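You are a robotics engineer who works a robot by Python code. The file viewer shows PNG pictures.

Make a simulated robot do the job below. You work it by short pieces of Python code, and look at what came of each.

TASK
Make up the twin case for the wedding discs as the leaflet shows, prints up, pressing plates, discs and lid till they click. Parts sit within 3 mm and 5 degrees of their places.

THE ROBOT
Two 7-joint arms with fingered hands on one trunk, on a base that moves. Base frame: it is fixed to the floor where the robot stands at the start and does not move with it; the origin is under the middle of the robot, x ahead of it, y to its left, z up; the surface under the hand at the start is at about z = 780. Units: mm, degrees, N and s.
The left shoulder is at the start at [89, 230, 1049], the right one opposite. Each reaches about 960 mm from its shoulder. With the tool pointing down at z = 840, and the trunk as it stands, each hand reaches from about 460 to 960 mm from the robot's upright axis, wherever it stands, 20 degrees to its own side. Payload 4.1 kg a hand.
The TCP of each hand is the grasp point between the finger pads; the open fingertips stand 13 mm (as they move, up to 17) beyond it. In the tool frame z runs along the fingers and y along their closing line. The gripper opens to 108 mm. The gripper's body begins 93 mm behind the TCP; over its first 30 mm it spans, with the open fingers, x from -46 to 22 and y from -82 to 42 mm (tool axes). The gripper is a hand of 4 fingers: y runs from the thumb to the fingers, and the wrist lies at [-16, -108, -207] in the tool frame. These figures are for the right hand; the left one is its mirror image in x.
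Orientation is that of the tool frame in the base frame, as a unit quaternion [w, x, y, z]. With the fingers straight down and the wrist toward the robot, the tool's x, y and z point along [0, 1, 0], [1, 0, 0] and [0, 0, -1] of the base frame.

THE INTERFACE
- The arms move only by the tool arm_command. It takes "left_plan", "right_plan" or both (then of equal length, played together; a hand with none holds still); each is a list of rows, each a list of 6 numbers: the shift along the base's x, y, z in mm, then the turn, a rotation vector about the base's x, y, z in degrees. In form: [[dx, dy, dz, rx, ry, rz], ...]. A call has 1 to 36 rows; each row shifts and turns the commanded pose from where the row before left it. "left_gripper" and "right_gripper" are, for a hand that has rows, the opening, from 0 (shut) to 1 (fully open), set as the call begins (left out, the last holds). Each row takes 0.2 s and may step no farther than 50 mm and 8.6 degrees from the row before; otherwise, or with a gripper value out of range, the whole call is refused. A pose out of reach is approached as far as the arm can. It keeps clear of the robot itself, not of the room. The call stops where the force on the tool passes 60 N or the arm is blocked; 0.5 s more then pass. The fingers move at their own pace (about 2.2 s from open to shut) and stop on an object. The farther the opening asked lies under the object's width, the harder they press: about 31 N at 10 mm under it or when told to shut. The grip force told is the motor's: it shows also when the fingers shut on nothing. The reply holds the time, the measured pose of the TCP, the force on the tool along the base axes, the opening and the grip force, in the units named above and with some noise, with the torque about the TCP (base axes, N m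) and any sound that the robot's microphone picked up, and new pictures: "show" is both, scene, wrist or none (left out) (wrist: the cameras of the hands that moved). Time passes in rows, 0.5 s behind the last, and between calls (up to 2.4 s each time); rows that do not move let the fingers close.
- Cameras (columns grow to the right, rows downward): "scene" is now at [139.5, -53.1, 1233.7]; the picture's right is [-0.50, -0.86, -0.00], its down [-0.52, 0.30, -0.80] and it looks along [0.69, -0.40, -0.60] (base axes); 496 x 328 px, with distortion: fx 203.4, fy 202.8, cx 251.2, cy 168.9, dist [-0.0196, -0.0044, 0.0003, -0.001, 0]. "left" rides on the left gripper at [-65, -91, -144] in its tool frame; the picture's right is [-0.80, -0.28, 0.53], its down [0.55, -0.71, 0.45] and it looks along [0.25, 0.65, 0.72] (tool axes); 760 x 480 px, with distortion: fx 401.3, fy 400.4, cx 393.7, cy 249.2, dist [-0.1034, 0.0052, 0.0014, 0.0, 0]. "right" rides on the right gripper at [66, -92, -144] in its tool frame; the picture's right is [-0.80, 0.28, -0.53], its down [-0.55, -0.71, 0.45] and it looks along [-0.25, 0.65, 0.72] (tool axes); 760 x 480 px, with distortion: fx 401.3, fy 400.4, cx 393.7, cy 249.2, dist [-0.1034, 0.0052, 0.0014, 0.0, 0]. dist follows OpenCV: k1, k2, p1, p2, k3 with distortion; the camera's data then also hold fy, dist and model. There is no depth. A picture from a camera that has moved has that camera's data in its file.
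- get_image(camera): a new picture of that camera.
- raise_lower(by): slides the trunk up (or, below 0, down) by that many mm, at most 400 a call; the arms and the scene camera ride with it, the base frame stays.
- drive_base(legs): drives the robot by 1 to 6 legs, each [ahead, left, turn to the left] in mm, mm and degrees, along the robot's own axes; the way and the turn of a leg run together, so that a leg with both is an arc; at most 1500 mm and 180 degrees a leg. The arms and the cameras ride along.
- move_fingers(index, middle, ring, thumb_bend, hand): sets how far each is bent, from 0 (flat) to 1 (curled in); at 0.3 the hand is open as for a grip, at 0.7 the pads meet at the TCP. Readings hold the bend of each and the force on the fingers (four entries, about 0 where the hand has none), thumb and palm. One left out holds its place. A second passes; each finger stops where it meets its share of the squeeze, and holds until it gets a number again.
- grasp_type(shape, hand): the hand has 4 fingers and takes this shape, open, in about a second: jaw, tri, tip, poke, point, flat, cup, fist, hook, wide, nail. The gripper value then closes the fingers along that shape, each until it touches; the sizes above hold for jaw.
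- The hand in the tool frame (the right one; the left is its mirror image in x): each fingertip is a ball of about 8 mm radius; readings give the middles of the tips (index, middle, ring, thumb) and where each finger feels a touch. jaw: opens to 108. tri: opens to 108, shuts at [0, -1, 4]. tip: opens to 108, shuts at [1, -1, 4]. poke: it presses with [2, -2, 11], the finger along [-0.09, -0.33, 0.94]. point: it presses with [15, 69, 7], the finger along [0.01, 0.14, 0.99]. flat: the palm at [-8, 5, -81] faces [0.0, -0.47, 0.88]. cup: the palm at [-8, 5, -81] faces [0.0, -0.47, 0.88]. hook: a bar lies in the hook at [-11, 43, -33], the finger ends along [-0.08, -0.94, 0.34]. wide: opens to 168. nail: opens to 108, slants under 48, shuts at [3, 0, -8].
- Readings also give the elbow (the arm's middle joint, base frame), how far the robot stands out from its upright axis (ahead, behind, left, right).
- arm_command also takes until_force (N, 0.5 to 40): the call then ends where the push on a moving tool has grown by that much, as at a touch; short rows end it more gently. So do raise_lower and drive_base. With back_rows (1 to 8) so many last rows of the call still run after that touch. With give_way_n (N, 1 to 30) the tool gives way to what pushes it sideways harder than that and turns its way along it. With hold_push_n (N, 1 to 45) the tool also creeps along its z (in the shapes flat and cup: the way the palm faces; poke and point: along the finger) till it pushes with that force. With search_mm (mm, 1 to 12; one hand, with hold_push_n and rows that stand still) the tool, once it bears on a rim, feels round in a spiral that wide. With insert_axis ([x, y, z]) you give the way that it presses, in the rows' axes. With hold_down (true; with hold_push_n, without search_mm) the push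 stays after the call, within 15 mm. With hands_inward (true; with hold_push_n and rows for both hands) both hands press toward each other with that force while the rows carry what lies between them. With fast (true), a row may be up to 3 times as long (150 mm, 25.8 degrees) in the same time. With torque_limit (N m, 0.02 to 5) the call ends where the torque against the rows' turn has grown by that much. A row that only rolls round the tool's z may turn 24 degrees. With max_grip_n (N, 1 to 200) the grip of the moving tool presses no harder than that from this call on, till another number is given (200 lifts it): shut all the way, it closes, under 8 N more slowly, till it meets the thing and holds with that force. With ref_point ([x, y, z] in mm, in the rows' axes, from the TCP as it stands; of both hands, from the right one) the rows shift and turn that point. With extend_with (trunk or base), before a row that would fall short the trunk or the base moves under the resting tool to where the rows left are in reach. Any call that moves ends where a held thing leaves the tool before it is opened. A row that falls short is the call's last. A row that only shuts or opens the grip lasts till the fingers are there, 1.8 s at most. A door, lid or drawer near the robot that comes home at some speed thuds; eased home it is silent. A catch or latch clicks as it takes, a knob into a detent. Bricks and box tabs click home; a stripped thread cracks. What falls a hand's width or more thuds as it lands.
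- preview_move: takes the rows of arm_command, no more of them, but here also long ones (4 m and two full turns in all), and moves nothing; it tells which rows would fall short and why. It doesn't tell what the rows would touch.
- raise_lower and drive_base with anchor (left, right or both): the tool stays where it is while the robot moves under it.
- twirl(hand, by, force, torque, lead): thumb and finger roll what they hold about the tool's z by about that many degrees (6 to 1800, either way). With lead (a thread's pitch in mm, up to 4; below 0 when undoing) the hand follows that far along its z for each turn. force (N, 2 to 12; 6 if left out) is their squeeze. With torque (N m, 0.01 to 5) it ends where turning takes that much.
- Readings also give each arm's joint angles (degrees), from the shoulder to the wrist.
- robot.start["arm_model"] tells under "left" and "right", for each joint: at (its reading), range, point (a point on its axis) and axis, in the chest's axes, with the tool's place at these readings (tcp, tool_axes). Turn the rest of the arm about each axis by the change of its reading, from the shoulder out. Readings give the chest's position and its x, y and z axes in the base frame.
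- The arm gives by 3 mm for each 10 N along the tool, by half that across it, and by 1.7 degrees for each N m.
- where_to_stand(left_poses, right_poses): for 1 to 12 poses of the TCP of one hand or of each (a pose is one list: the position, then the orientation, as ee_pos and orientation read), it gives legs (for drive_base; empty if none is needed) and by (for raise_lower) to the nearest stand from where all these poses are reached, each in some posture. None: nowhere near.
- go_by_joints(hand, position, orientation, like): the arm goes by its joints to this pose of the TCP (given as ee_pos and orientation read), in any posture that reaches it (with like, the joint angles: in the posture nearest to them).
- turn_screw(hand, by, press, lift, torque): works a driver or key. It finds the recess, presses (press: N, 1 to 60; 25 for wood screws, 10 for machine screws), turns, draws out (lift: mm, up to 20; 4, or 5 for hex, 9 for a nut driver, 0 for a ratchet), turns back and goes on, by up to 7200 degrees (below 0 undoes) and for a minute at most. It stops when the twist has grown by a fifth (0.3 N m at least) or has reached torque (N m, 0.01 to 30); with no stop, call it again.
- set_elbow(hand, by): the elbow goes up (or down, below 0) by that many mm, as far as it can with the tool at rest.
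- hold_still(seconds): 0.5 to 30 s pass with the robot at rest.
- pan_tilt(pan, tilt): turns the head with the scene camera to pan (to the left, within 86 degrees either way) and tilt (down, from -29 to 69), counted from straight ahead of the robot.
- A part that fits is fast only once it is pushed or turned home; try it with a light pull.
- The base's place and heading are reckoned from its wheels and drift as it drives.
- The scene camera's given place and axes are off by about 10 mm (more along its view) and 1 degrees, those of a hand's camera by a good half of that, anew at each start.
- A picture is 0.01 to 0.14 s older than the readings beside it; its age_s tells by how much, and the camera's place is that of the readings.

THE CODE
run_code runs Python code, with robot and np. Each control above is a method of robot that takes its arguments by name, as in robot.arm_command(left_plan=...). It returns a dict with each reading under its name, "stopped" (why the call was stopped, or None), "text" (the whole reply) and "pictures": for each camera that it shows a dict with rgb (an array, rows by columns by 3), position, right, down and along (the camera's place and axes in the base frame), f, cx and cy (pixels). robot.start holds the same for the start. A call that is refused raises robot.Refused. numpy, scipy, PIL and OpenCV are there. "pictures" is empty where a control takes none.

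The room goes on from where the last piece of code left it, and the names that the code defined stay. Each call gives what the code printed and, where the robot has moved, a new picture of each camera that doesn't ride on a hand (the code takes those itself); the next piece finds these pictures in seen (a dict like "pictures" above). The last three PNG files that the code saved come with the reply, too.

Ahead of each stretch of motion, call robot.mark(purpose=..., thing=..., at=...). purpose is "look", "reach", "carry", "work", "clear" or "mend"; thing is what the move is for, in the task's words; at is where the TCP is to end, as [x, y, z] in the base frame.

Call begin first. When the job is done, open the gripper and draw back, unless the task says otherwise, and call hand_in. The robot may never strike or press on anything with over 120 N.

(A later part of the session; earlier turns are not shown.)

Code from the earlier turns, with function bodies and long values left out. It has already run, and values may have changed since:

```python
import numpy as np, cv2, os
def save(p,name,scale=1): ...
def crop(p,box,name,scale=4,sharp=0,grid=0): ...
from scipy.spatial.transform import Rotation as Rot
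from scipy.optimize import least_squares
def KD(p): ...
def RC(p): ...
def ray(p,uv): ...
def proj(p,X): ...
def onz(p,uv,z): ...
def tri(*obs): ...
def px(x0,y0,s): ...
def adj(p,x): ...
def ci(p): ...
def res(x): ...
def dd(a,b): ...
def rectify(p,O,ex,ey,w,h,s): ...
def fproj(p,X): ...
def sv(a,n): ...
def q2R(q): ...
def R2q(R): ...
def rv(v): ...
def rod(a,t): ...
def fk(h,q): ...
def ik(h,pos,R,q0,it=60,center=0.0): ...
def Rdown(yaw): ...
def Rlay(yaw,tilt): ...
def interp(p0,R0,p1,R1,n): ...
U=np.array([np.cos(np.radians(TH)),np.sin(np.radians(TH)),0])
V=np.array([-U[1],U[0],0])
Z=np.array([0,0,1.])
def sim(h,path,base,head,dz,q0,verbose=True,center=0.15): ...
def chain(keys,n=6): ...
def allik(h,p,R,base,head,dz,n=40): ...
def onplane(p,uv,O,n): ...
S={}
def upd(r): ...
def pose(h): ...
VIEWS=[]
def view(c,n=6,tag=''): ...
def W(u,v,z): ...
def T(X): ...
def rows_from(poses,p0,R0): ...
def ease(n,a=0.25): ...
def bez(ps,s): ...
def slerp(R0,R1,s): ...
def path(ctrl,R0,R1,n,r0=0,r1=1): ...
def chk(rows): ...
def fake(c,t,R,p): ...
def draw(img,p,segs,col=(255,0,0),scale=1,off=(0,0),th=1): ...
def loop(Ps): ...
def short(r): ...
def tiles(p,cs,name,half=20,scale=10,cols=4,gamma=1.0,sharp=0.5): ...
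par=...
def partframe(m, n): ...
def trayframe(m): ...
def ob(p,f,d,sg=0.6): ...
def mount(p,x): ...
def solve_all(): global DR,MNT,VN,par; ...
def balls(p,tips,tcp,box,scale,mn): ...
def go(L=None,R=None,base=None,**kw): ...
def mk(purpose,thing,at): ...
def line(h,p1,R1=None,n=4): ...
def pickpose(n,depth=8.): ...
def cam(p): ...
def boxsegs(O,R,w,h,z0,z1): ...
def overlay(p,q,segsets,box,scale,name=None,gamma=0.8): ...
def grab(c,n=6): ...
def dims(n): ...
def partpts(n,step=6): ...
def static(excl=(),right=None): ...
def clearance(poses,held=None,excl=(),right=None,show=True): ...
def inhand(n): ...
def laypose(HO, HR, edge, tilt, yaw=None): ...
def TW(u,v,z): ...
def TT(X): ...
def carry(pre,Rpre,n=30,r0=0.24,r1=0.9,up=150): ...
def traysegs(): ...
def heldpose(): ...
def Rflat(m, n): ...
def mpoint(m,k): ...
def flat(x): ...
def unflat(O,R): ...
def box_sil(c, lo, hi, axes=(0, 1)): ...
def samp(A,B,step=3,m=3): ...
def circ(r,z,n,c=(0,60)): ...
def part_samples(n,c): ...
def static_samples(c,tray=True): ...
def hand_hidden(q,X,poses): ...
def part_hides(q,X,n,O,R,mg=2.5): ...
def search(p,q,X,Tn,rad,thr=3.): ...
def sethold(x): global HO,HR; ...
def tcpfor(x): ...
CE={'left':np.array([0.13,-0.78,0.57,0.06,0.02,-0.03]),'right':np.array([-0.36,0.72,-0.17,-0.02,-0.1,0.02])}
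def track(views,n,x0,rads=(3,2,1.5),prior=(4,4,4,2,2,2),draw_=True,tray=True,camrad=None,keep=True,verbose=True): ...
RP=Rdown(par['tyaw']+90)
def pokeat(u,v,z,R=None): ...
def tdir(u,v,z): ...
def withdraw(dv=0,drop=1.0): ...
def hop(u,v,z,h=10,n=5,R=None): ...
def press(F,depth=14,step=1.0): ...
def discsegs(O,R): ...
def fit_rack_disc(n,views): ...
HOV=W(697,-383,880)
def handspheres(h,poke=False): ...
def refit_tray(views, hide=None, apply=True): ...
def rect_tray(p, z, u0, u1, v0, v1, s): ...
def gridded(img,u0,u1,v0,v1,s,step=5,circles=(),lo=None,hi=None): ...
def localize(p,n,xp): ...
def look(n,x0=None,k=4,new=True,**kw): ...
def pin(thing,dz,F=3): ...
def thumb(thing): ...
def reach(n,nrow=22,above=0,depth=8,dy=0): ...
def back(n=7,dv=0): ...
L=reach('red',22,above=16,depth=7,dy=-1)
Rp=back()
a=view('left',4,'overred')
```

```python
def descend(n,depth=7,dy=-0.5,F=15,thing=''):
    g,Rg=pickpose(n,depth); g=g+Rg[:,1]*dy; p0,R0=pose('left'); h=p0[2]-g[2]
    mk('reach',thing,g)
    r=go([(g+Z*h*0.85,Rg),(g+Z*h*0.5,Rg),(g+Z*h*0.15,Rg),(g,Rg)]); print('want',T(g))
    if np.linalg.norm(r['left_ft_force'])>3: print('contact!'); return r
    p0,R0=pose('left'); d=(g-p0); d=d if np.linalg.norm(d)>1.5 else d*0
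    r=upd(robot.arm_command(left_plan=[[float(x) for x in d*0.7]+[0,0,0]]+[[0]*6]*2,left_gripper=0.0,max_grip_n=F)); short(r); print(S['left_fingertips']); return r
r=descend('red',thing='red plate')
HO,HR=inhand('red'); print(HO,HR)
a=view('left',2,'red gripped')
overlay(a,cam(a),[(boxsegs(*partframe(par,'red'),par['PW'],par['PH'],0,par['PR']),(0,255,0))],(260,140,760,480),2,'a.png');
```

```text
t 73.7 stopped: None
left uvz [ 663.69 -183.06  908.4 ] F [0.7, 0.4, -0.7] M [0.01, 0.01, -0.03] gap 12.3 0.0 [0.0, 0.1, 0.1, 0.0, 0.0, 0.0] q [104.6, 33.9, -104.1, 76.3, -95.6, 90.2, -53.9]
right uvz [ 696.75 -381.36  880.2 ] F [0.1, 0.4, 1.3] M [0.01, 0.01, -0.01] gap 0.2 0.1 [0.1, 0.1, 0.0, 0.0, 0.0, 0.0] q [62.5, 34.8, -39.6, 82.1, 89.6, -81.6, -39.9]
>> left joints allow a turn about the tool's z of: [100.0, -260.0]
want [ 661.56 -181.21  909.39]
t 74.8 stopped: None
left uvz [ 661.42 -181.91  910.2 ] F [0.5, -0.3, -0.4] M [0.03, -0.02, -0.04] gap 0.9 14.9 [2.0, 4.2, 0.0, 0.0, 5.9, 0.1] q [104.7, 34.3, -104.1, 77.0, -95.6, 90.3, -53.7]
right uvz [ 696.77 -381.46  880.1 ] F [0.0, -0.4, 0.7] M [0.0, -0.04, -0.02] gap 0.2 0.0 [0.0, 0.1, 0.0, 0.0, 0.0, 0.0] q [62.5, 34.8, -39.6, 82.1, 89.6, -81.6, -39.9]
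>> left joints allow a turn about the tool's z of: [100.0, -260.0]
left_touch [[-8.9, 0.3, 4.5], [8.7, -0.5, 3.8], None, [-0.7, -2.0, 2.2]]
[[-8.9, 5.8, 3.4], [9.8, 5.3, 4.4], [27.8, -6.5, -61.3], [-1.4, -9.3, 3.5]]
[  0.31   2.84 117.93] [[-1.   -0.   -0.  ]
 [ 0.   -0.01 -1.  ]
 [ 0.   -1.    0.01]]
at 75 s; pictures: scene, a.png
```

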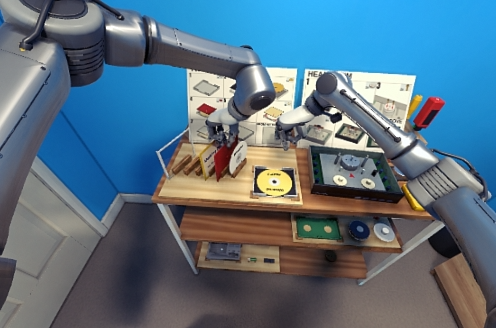

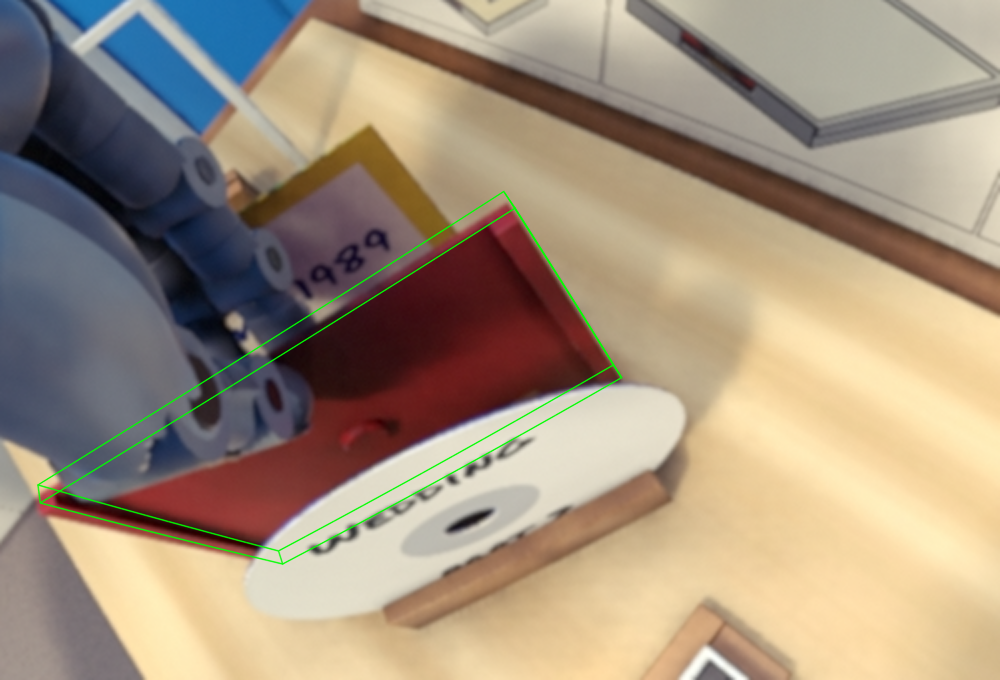

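```python
HO=np.array([-0.5,-1.3,117.9]); HR=np.array([[-1,0,0],[0,0.015,-1],[0,-1,-0.015]]); u_,_,v_=np.linalg.svd(HR); HR=u_@v_
pre,Rpre=tcpfor([55,0,20,0,13.5,0])
C=carry(pre,Rpre,n=27,r0=0.29,up=160); print(chk(rows_from(C,*pose('left'))))
clearance(C[::2],HO+partpts('red')@HR.T,excl=('red',),right=pose('right'))
```

```text
(27, np.float64(34.0), np.float64(7.5))
0 [661.0, -182.0, 920.0] hand 12 wdisc part 7 board right 68
1 [660.0, -182.0, 964.0] hand 40 wdisc part 29 wdisc right 101
2 [648.0, -186.0, 1029.0] hand 101 wdisc part 19 wdisc right 116
3 [608.0, -203.0, 1069.0] hand 146 wdisc part 38 wdisc right 98
4 [576.0, -220.0, 1069.0] hand 155 wdisc part 58 wdisc right 82
5 [550.0, -238.0, 1057.0] hand 156 wdisc part 70 wdisc right 73
6 [530.0, -255.0, 1039.0] hand 155 wdisc part 75 wdisc right 69
7 [513.0, -272.0, 1016.0] hand 154 wdisc part 76 wdisc right 70
8 [502.0, -289.0, 990.0] hand 154 wdisc part 73 wdisc right 75
9 [495.0, -306.0, 961.0] hand 152 board part 69 wdisc right 85
10 [496.0, -322.0, 929.0] hand 121 board part 67 wdisc right 84
11 [505.0, -337.0, 894.0] hand 82 board part 61 board right 70
12 [530.0, -348.0, 857.0] hand 36 board part 36 board right 57
13 [551.0, -350.0, 840.0] hand 14 board part 19 board right 58
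at 75 s; pictures: none, as the robot has not moved
```

```python
mk('carry','red plate',pre)
r=go(C+[C[-1]]); print('pred',unflat(*heldpose()))
xh=look('red',rads=(10,7,4,2.5,1.5),camrad=(1.5,)*5,prior=(6,6,6,3,3,3))
```

```text
t 80.9 stopped: None
left uvz [ 550.71 -349.06  838.9 ] F [0.7, 0.0, 0.5] M [-0.01, -0.02, -0.03] gap 0.2 14.6 [6.1, 6.1, 0.1, 0.1, 12.0, 0.0] q [100.3, 17.2, -101.1, 104.9, -125.6, 75.2, 119.5]
right uvz [ 696.61 -382.02  880.2 ] F [-0.3, 0.0, 0.4] M [-0.02, 0.0, -0.01] gap 0.2 0.1 [0.0, 0.0, 0.0, 0.0, 0.0, 0.1] q [62.4, 34.7, -39.6, 82.0, 89.6, -81.5, -40.0]
>> left joints allow a turn about the tool's z of: [80.0, -50.0]
left_touch [[-9.2, 1.4, 4.0], [9.3, -0.3, 3.0], None, [-0.4, -1.9, 2.8]]
pred [54.87  1.27 17.66  0.27 14.    0.32]
left loc scores [119, 119, 119, 119, 116, 114, 102, 98, 95] [ 0.42  0.36  0.87  0.12  0.04 -0.02]
right loc scores [125, 124, 121, 117, 101, 97, 85, 82, 60] [ 0.84  2.43 -0.2   0.04  0.05 -0.01]
pose u,v,z,yaw,tilt,roll [58.12 -0.76 21.29 -1.55 11.15 -4.96] cams [[0.23, 0.36, 0.94, 0.18, 0.02, -0.08], [1.4, 2.39, -0.11, 0.02, 0.03, 0.1]]
n, median err, inliers [(105, 0.35, 63), (157, 0.24, 128), (117, 0.1, 114), (151, 0.19, 129)]
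at 81 s; pictures: scene, a.png, b.png
```

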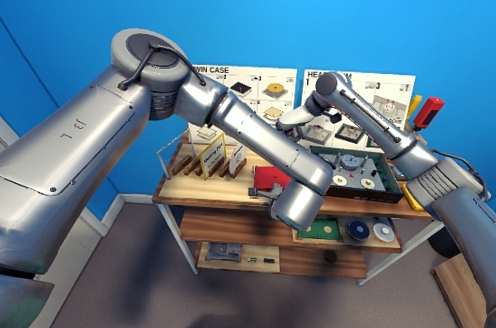

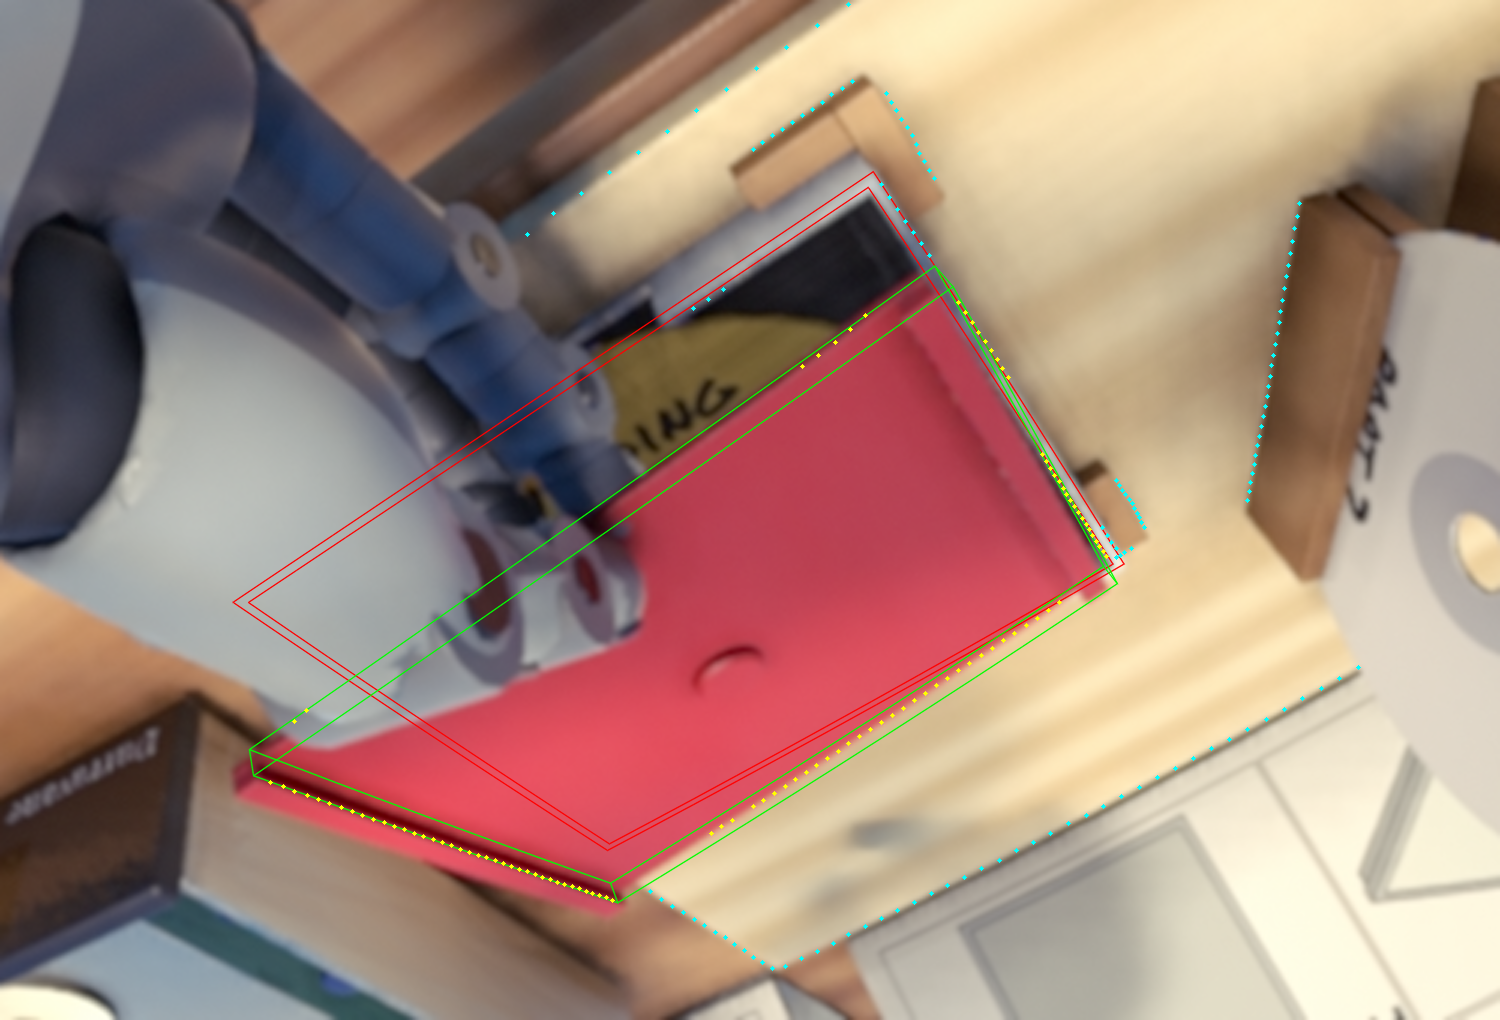

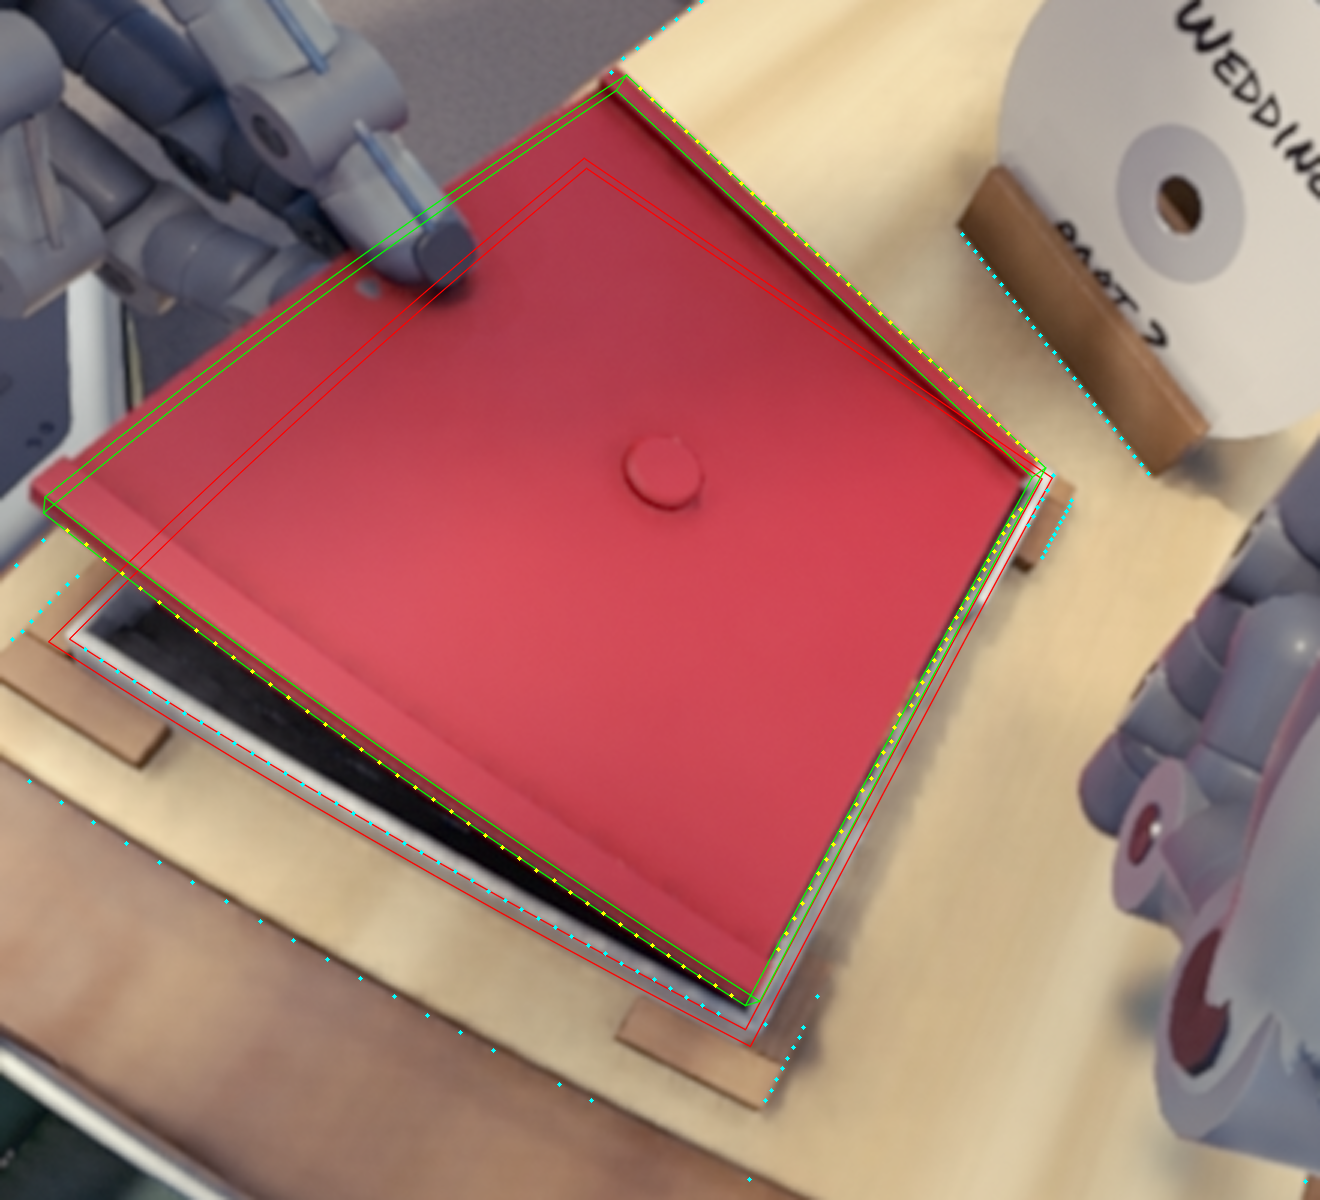

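```python
fa=px(200,140,3); fb=px(0,60,3)
def corner(n,k):
    w,h=dims(n); t={'card':par['CT'],'lid':par['LS']}.get(n,par['PR'])
    if k=='hub': return np.array([0,h/2,4.5])
    return np.array([w/2*(1 if k[1]=='L' else -1),0 if k[0]=='F' else h,0 if k.endswith('bot') else t])
def pnp(n,x0,obs):
    def res(x):
        O,R=flat(x); return np.concatenate([fproj(adj(cam(p),CE[p['cam']]),O+R@corner(n,k))[0]-uv for p,k,uv in obs]+[(x-x0)/20])
    s=least_squares(res,x0); print('pnp',s.x,np.abs(s.fun).max()); return s.x
a,b=VIEWS[-2:]
CE['right']=np.array([0.1,0.6,-0.1,0,-0.05,0.03])
x1=pnp('red',xh,[(b,'NL',fb(613,65)),(b,'NR',fb(30,487)),(b,'FL',fb(1040,462)),(b,'hub',fb(664,470)),(a,'NL bot',fa(922,266)),(a,'FL',fa(1108,592)),(a,'FR',fa(612,917)),(a,'NR',fa(238,797)),(a,'NR bot',fa(235,768))])
xh=track([a,b],'red',x1,rads=(2.5,2,1.5),camrad=(2,1.5,1.5))
```

```text
pnp [56.37 -2.86 23.57 -1.28 11.05 -5.77] 2.2196005876594995
pose u,v,z,yaw,tilt,roll [55.92 -3.03 23.92 -1.51 11.42 -5.8 ] cams [[0.28, 0.13, 0.92, 0.19, 0.01, -0.05], [-0.11, 0.91, 0.39, 0.07, -0.1, -0.01]]
n, median err, inliers [(112, 0.2, 101), (169, 0.2, 150), (130, 0.1, 124), (154, 0.22, 138)]
at 81 s; pictures: a.png, b.png
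```

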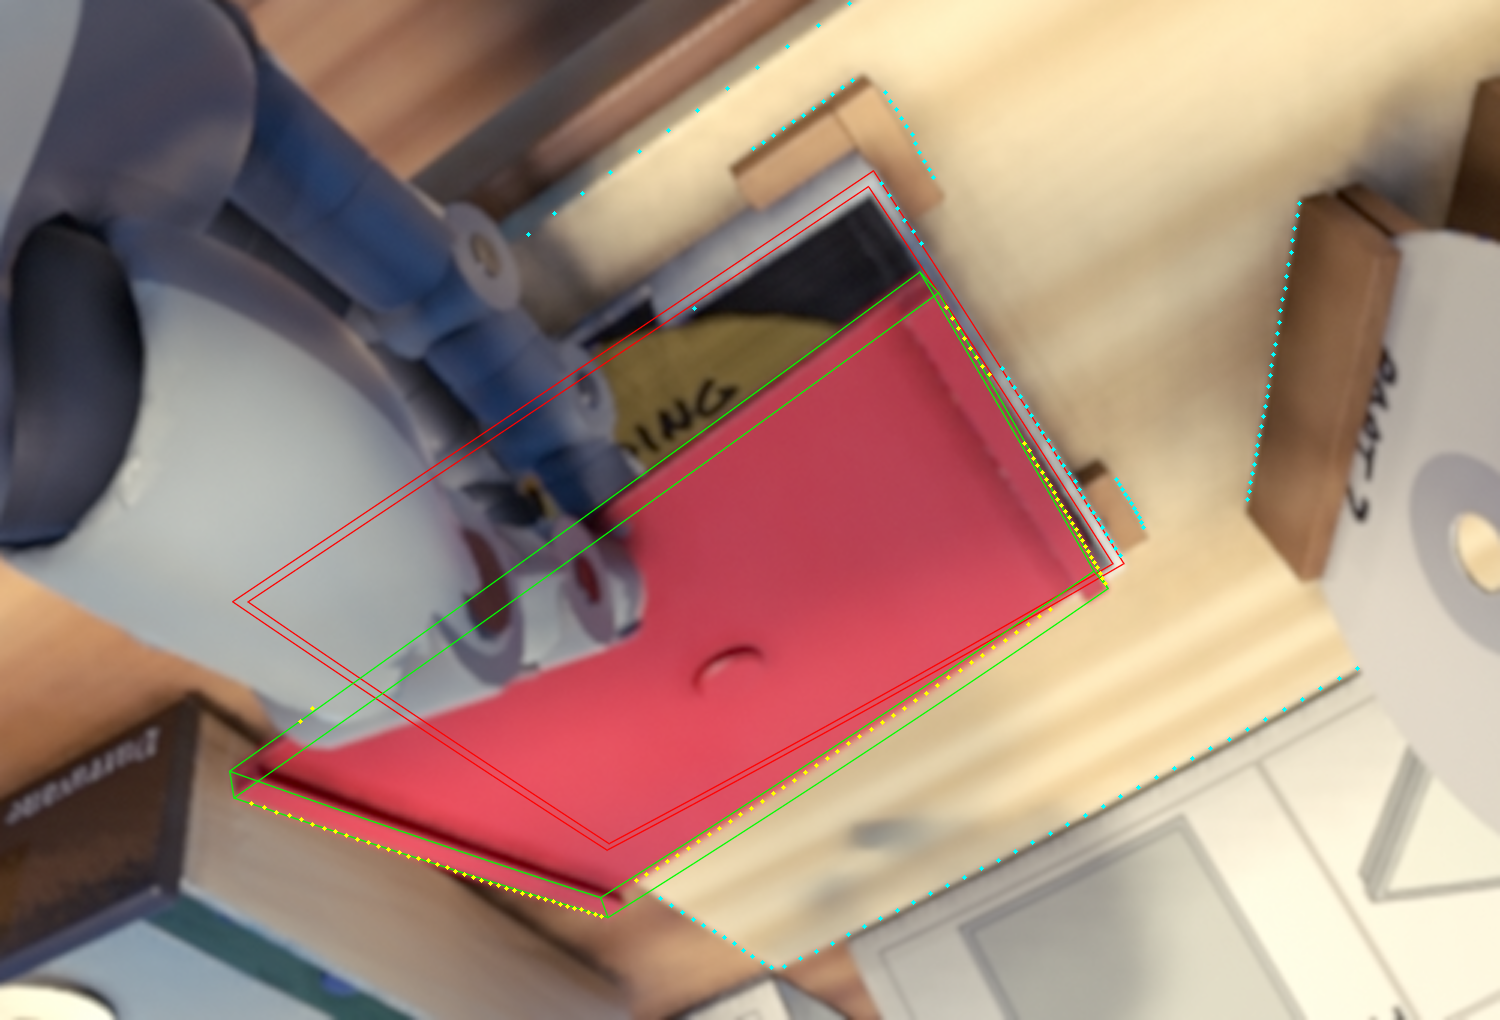

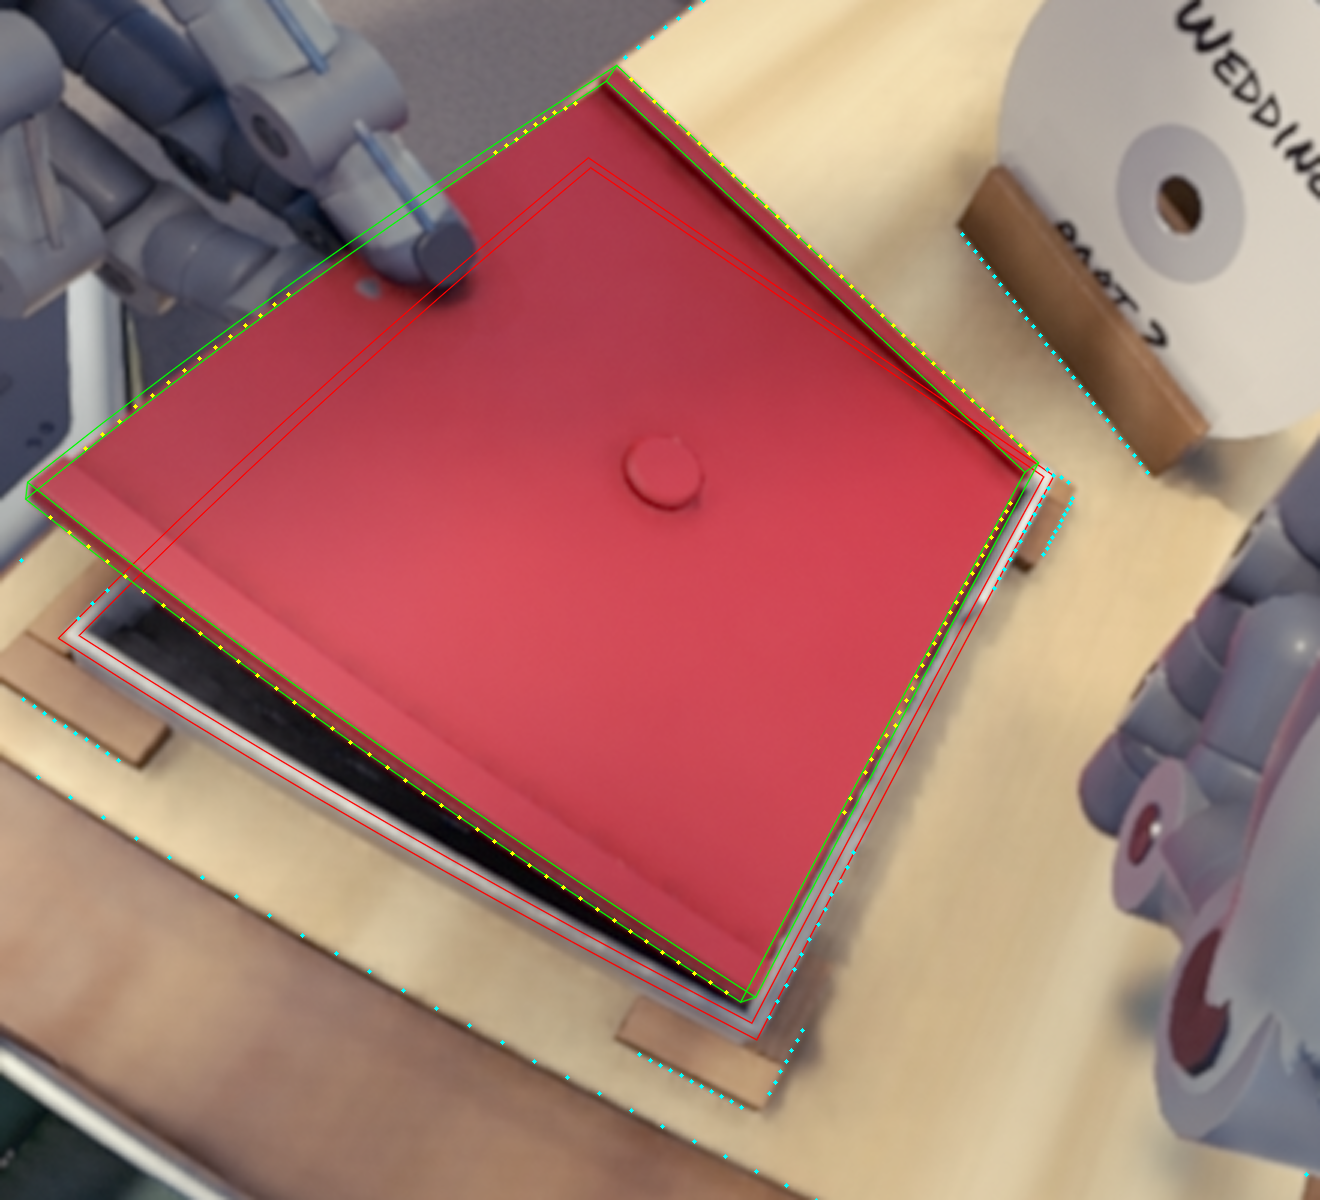

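```python
sethold(xh)
t,R=tcpfor([56,0,18,0,13.5,0]); print(TT(t)); mk('carry','red plate',t)
r=go(line('left',t,R,3)+[(t,R)]); print('pred',unflat(*heldpose()))
view('left',4,'red');view('right',4,'red'); a,b=VIEWS[-2:]
x0=unflat(*heldpose()); localize(a,'red',x0)
xh=track([a,b],'red',x0,rads=(4,3,2,1.5),camrad=(2,2,1.5,1.5))
```

```text
[-58.47   0.28  44.91]
t 82.2 stopped: None
left uvz [ 551.24 -350.68  837.3 ] F [0.3, 0.2, -0.6] M [-0.01, 0.0, -0.01] gap 0.2 15.0 [6.2, 5.5, 0.0, 0.1, 11.4, 0.0] q [101.0, 15.4, -101.4, 101.3, -120.4, 76.6, 113.9]
right uvz [ 696.75 -381.78  880.2 ] F [0.3, 0.4, 0.2] M [0.01, -0.01, 0.02] gap 0.2 0.2 [0.1, 0.0, 0.0, 0.0, 0.1, 0.0] q [62.4, 34.7, -39.6, 82.0, 89.6, -81.5, -40.0]
>> left joints allow a turn about the tool's z of: [80.0, -60.0]
left_touch [[-8.5, 0.9, 3.7], [9.0, -0.8, 3.8], None, [-1.3, -1.9, 3.0]]
pred [55.63 -2.67 18.32 -0.5  13.41 -0.38]
left loc scores [115, 115, 115, 115, 115, 112, 95, 95, 80] [ 0.59  0.96  0.96  0.09  0.1  -0.01]
pose u,v,z,yaw,tilt,roll [56.11 -0.45 18.19  0.14 13.86  0.05] cams [[0.56, 0.94, 1.25, 0.09, 0.13, -0.02], [-0.08, 0.81, 0.31, 0.09, -0.13, -0.02]]
n, median err, inliers [(131, 0.16, 120), (148, 0.17, 126), (135, 0.17, 130), (159, 0.22, 124)]
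at 82 s; pictures: scene, a.png, b.png
```

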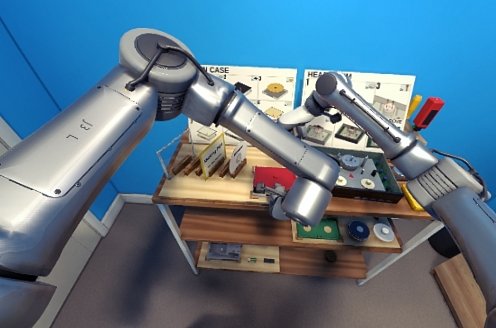

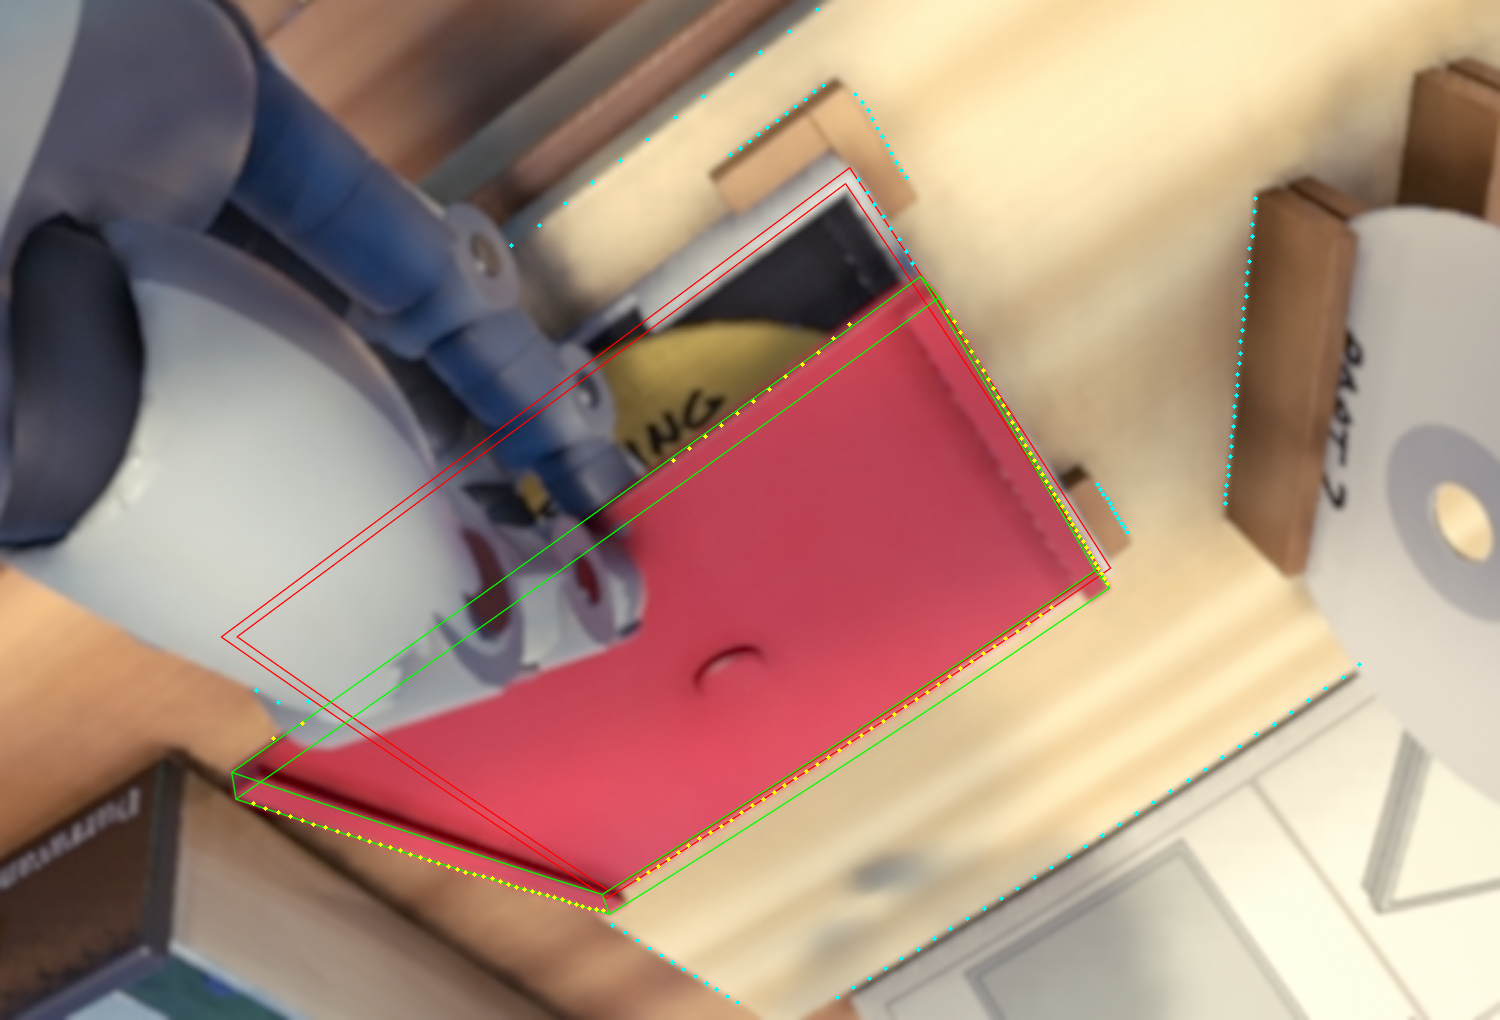

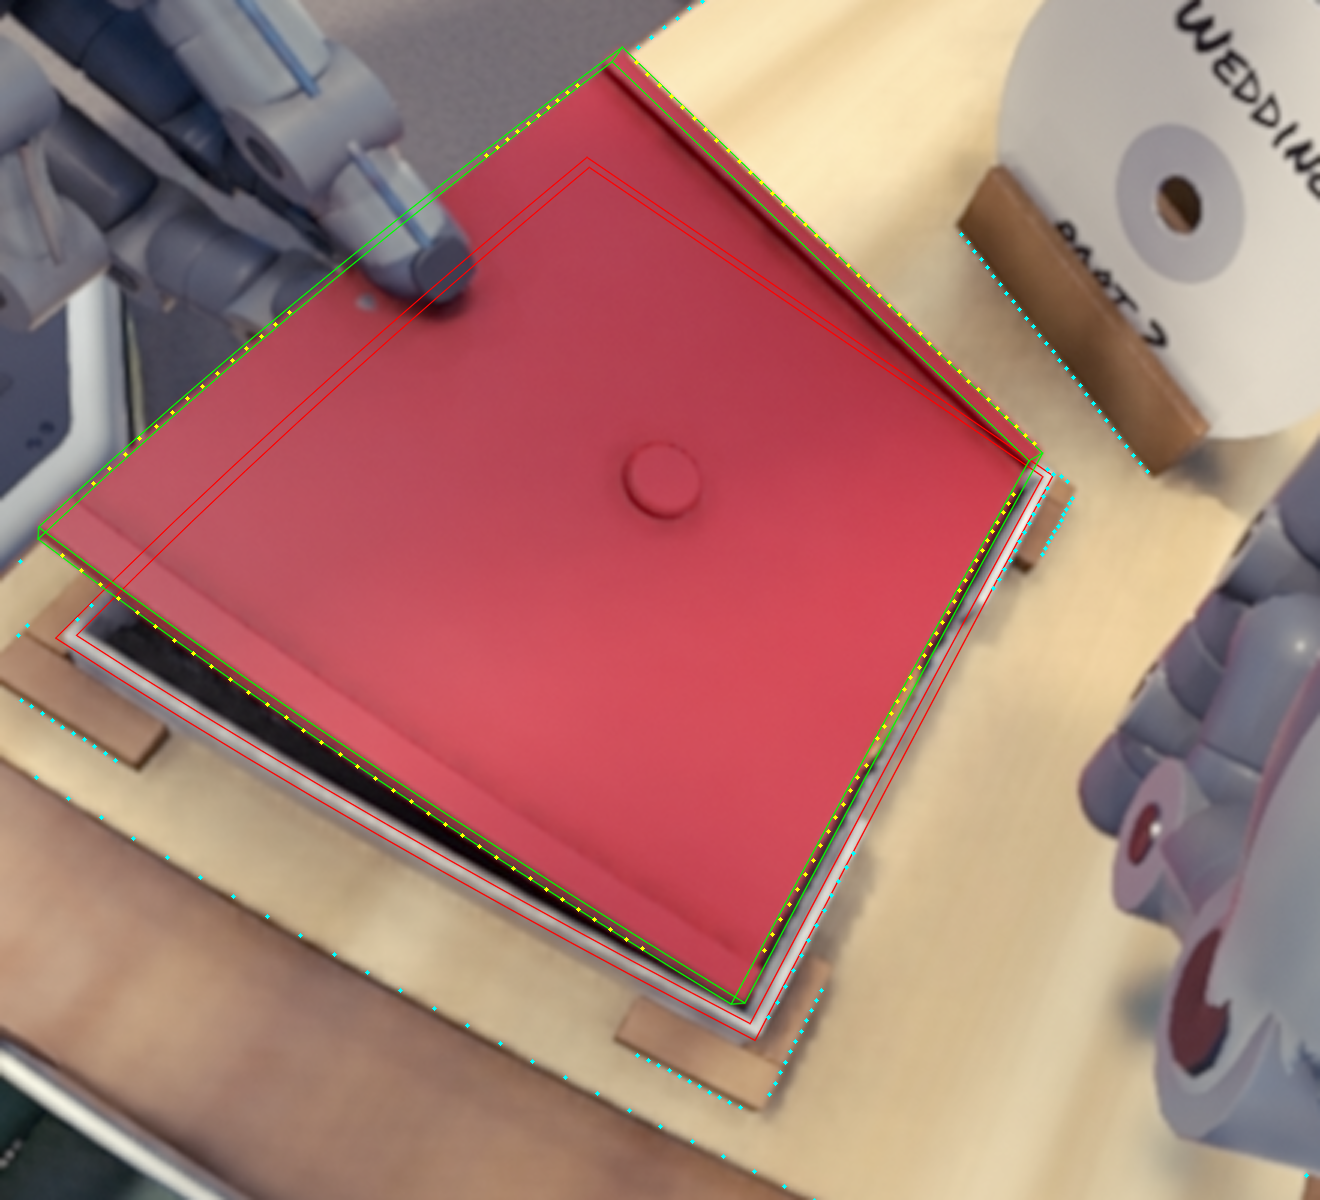

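```python
sethold(xh)
seq=[[56.2,-0.1,16.5,0.1,13.7,0],[56.4,-0.1,14,0.1,13.6,0],[57,-0.1,11,0.1,13.5,0],[57.8,-0.1,8.5,0.1,13.5,0],[58.3,-0.1,7.8,0.1,13.5,0]]
L=[tcpfor(x) for x in seq]; mk('carry','red plate',L[-1][0])
r=go(L,until_force=5); print('pred',unflat(*heldpose()))
view('left',4,'red');view('right',4,'red'); a,b=VIEWS[-2:]
x0=unflat(*heldpose()); localize(a,'red',x0)
xh=track([a,b],'red',x0,rads=(4,3,2,1.5),camrad=(2,2,1.5,1.5))
```

```text
t 83.7 stopped: None
left uvz [ 553.54 -349.96  826.3 ] F [0.5, 0.1, -0.2] M [0.03, 0.01, 0.04] gap 0.2 15.4 [6.1, 5.5, 0.0, 0.1, 11.3, 0.0] q [100.0, 14.8, -102.2, 100.5, -121.9, 76.5, 114.4]
right uvz [ 696.68 -381.9   880.1 ] F [-0.5, 0.3, 0.2] M [0.04, -0.02, 0.01] gap 0.2 0.0 [0.0, 0.0, 0.0, 0.1, 0.1, 0.0] q [62.4, 34.7, -39.6, 82.0, 89.6, -81.5, -40.0]
>> left joints allow a turn about the tool's z of: [80.0, -60.0]
left_touch [[-8.4, 1.1, 3.8], [9.1, -1.2, 4.3], None, [-1.4, -2.1, 3.1]]
pred [58.53  0.84  7.77  0.44 13.57  0.18]
left loc scores [129, 129, 128, 127, 102, 101, 101, 88, 72] [-0.3  -0.05  2.1   0.    0.08  0.04]
pose u,v,z,yaw,tilt,roll [58.38  0.27  8.56  0.15 13.19 -0.02] cams [[-0.3, -0.13, 2.22, 0.02, 0.09, 0.03], [-0.27, 0.81, 0.39, 0.08, -0.14, -0.02]]
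n, median err, inliers [(127, 0.18, 112), (181, 0.15, 138), (99, 0.15, 92), (180, 0.22, 157)]
at 84 s; pictures: scene, a.png, b.png
```

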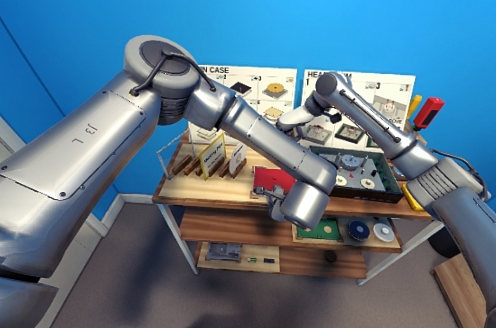

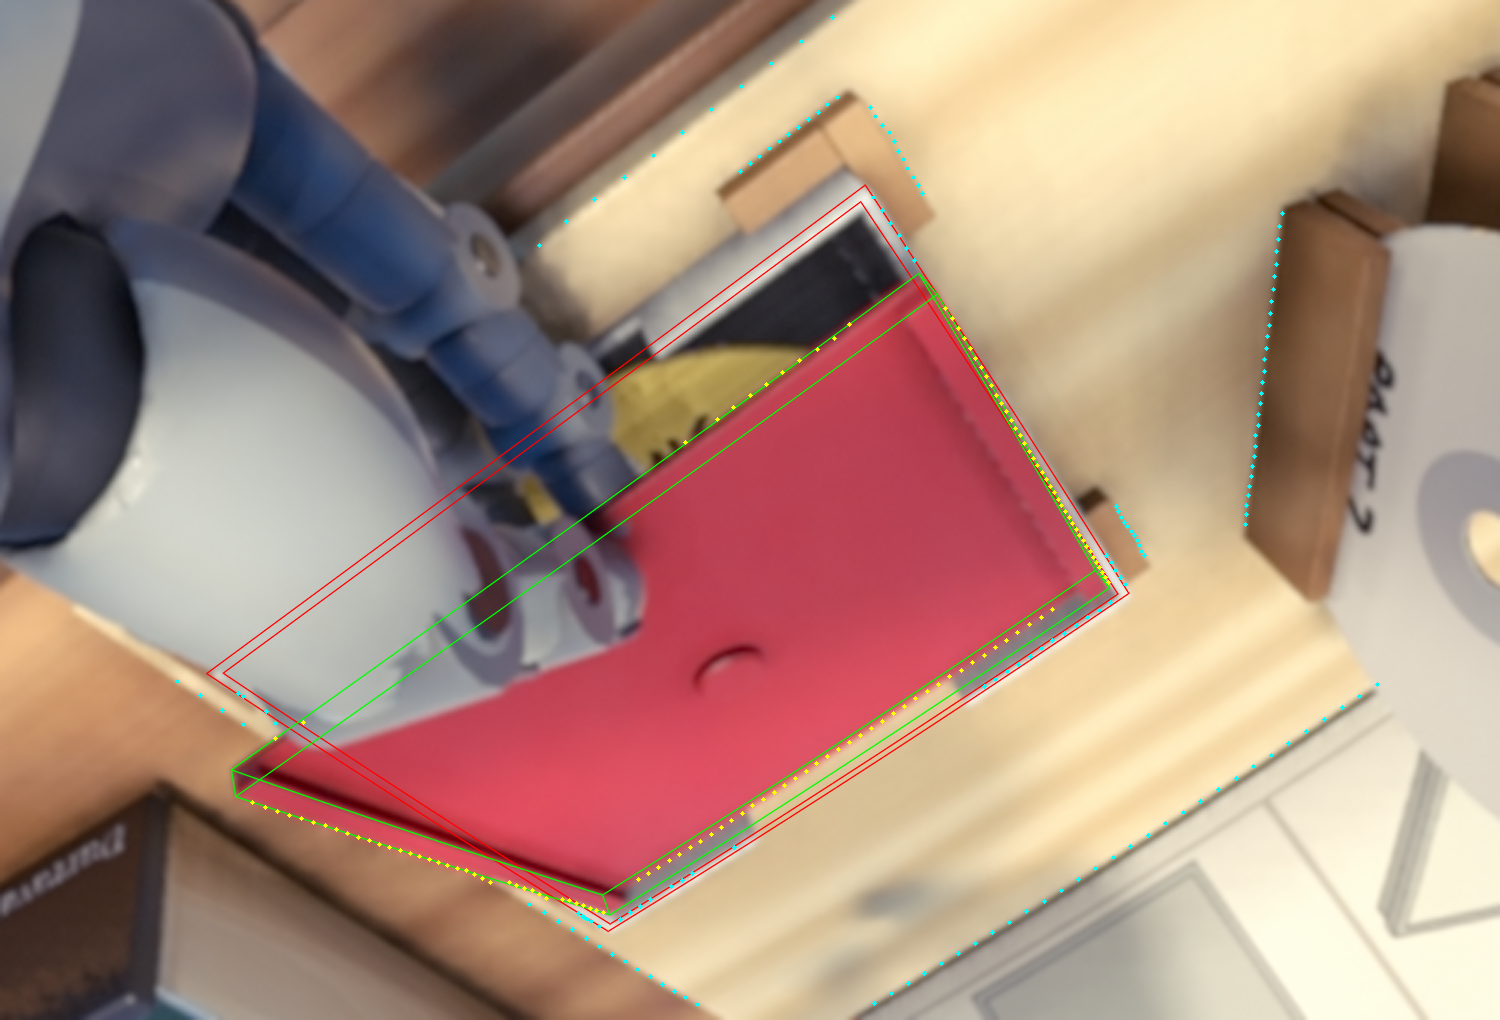

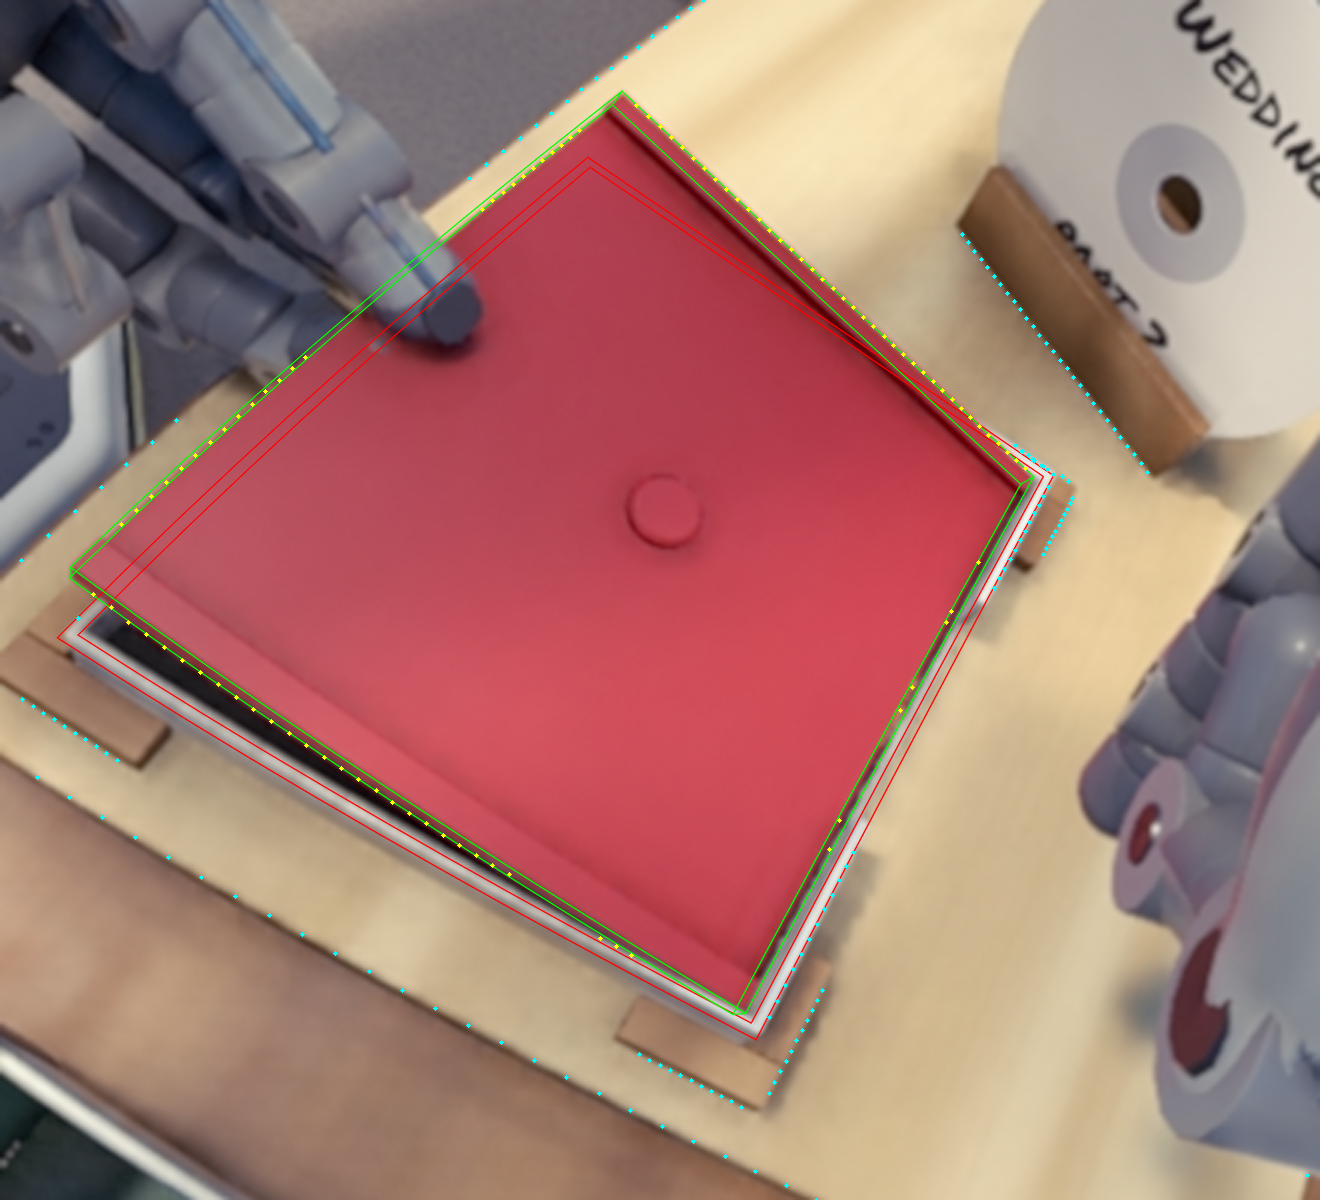

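```python
sethold(xh)
t,R=tcpfor([61.0,0.1,7.4,0.05,13.7,0])
pr,Rr=pose('right'); g,_=pokeat(47,1,17)
mk('carry','red plate',t)
r=go(line('left',t,R,6),path([pr,g+Z*35,g],Rr,RP,6)); print('pred',unflat(*heldpose()))
if r['left_ft_force'][0]<-1.0 and np.linalg.norm(r['right_ft_force'])<2.5:
    r=pin('red plate',3.5); r=thumb('red plate')
view('left',4,'red');view('right',4,'red'); a,b=VIEWS[-2:]
x0=np.array([59.8,0.2,7.3,0,14.3,0]); localize(a,'red',x0); localize(b,'red',x0)
xh=track([a,b],'red',x0,rads=(4,3,2,1.5),camrad=(2,2,1.5,1.5))
```

```text
t 85.4 stopped: None
left uvz [ 556.22 -350.69  828.  ] F [-0.2, 1.2, 0.0] M [0.01, 0.03, -0.02] gap 0.2 14.4 [6.4, 5.8, 0.0, 0.0, 11.7, 0.0] q [100.0, 15.0, -101.8, 99.9, -121.1, 76.0, 113.2]
right uvz [ 661.58 -349.79  819.3 ] F [-0.5, 0.2, 0.8] M [0.03, -0.01, -0.02] gap 0.2 0.0 [0.0, 0.0, 0.0, 0.0, 0.0, 0.1] q [56.1, 32.7, -42.6, 88.5, 84.1, -76.2, -36.3]
>> left joints allow a turn about the tool's z of: [80.0, -60.0]
>> right joints allow a turn about the tool's z of: [50.0, -70.0]
left_touch [[-8.5, 0.9, 3.5], [9.1, -0.9, 4.7], None, [-0.7, -1.8, 3.5]]
pred [60.76 -0.55  8.99  0.11 13.83 -0.06]
left loc scores [112, 112, 109, 105, 97, 94, 93, 90, 90] [ 1.05  0.27  1.13 -0.01  0.06 -0.05]
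right loc scores [70, 70, 70, 70, 69, 64, 61, 61, 46] [-1.12  1.19 -0.72 -0.   -0.12 -0.08]
pose u,v,z,yaw,tilt,roll [59.82 -0.64  8.13 -0.   13.75  0.23] cams [[1.0, 0.23, 1.25, 0.02, 0.08, -0.08], [-1.06, 1.36, -0.94, -0.0, -0.17, -0.02]]
n, median err, inliers [(115, 0.13, 98), (159, 0.18, 127), (95, 0.11, 94), (88, 0.14, 79)]
at 85 s; pictures: scene, a.png, b.png
```

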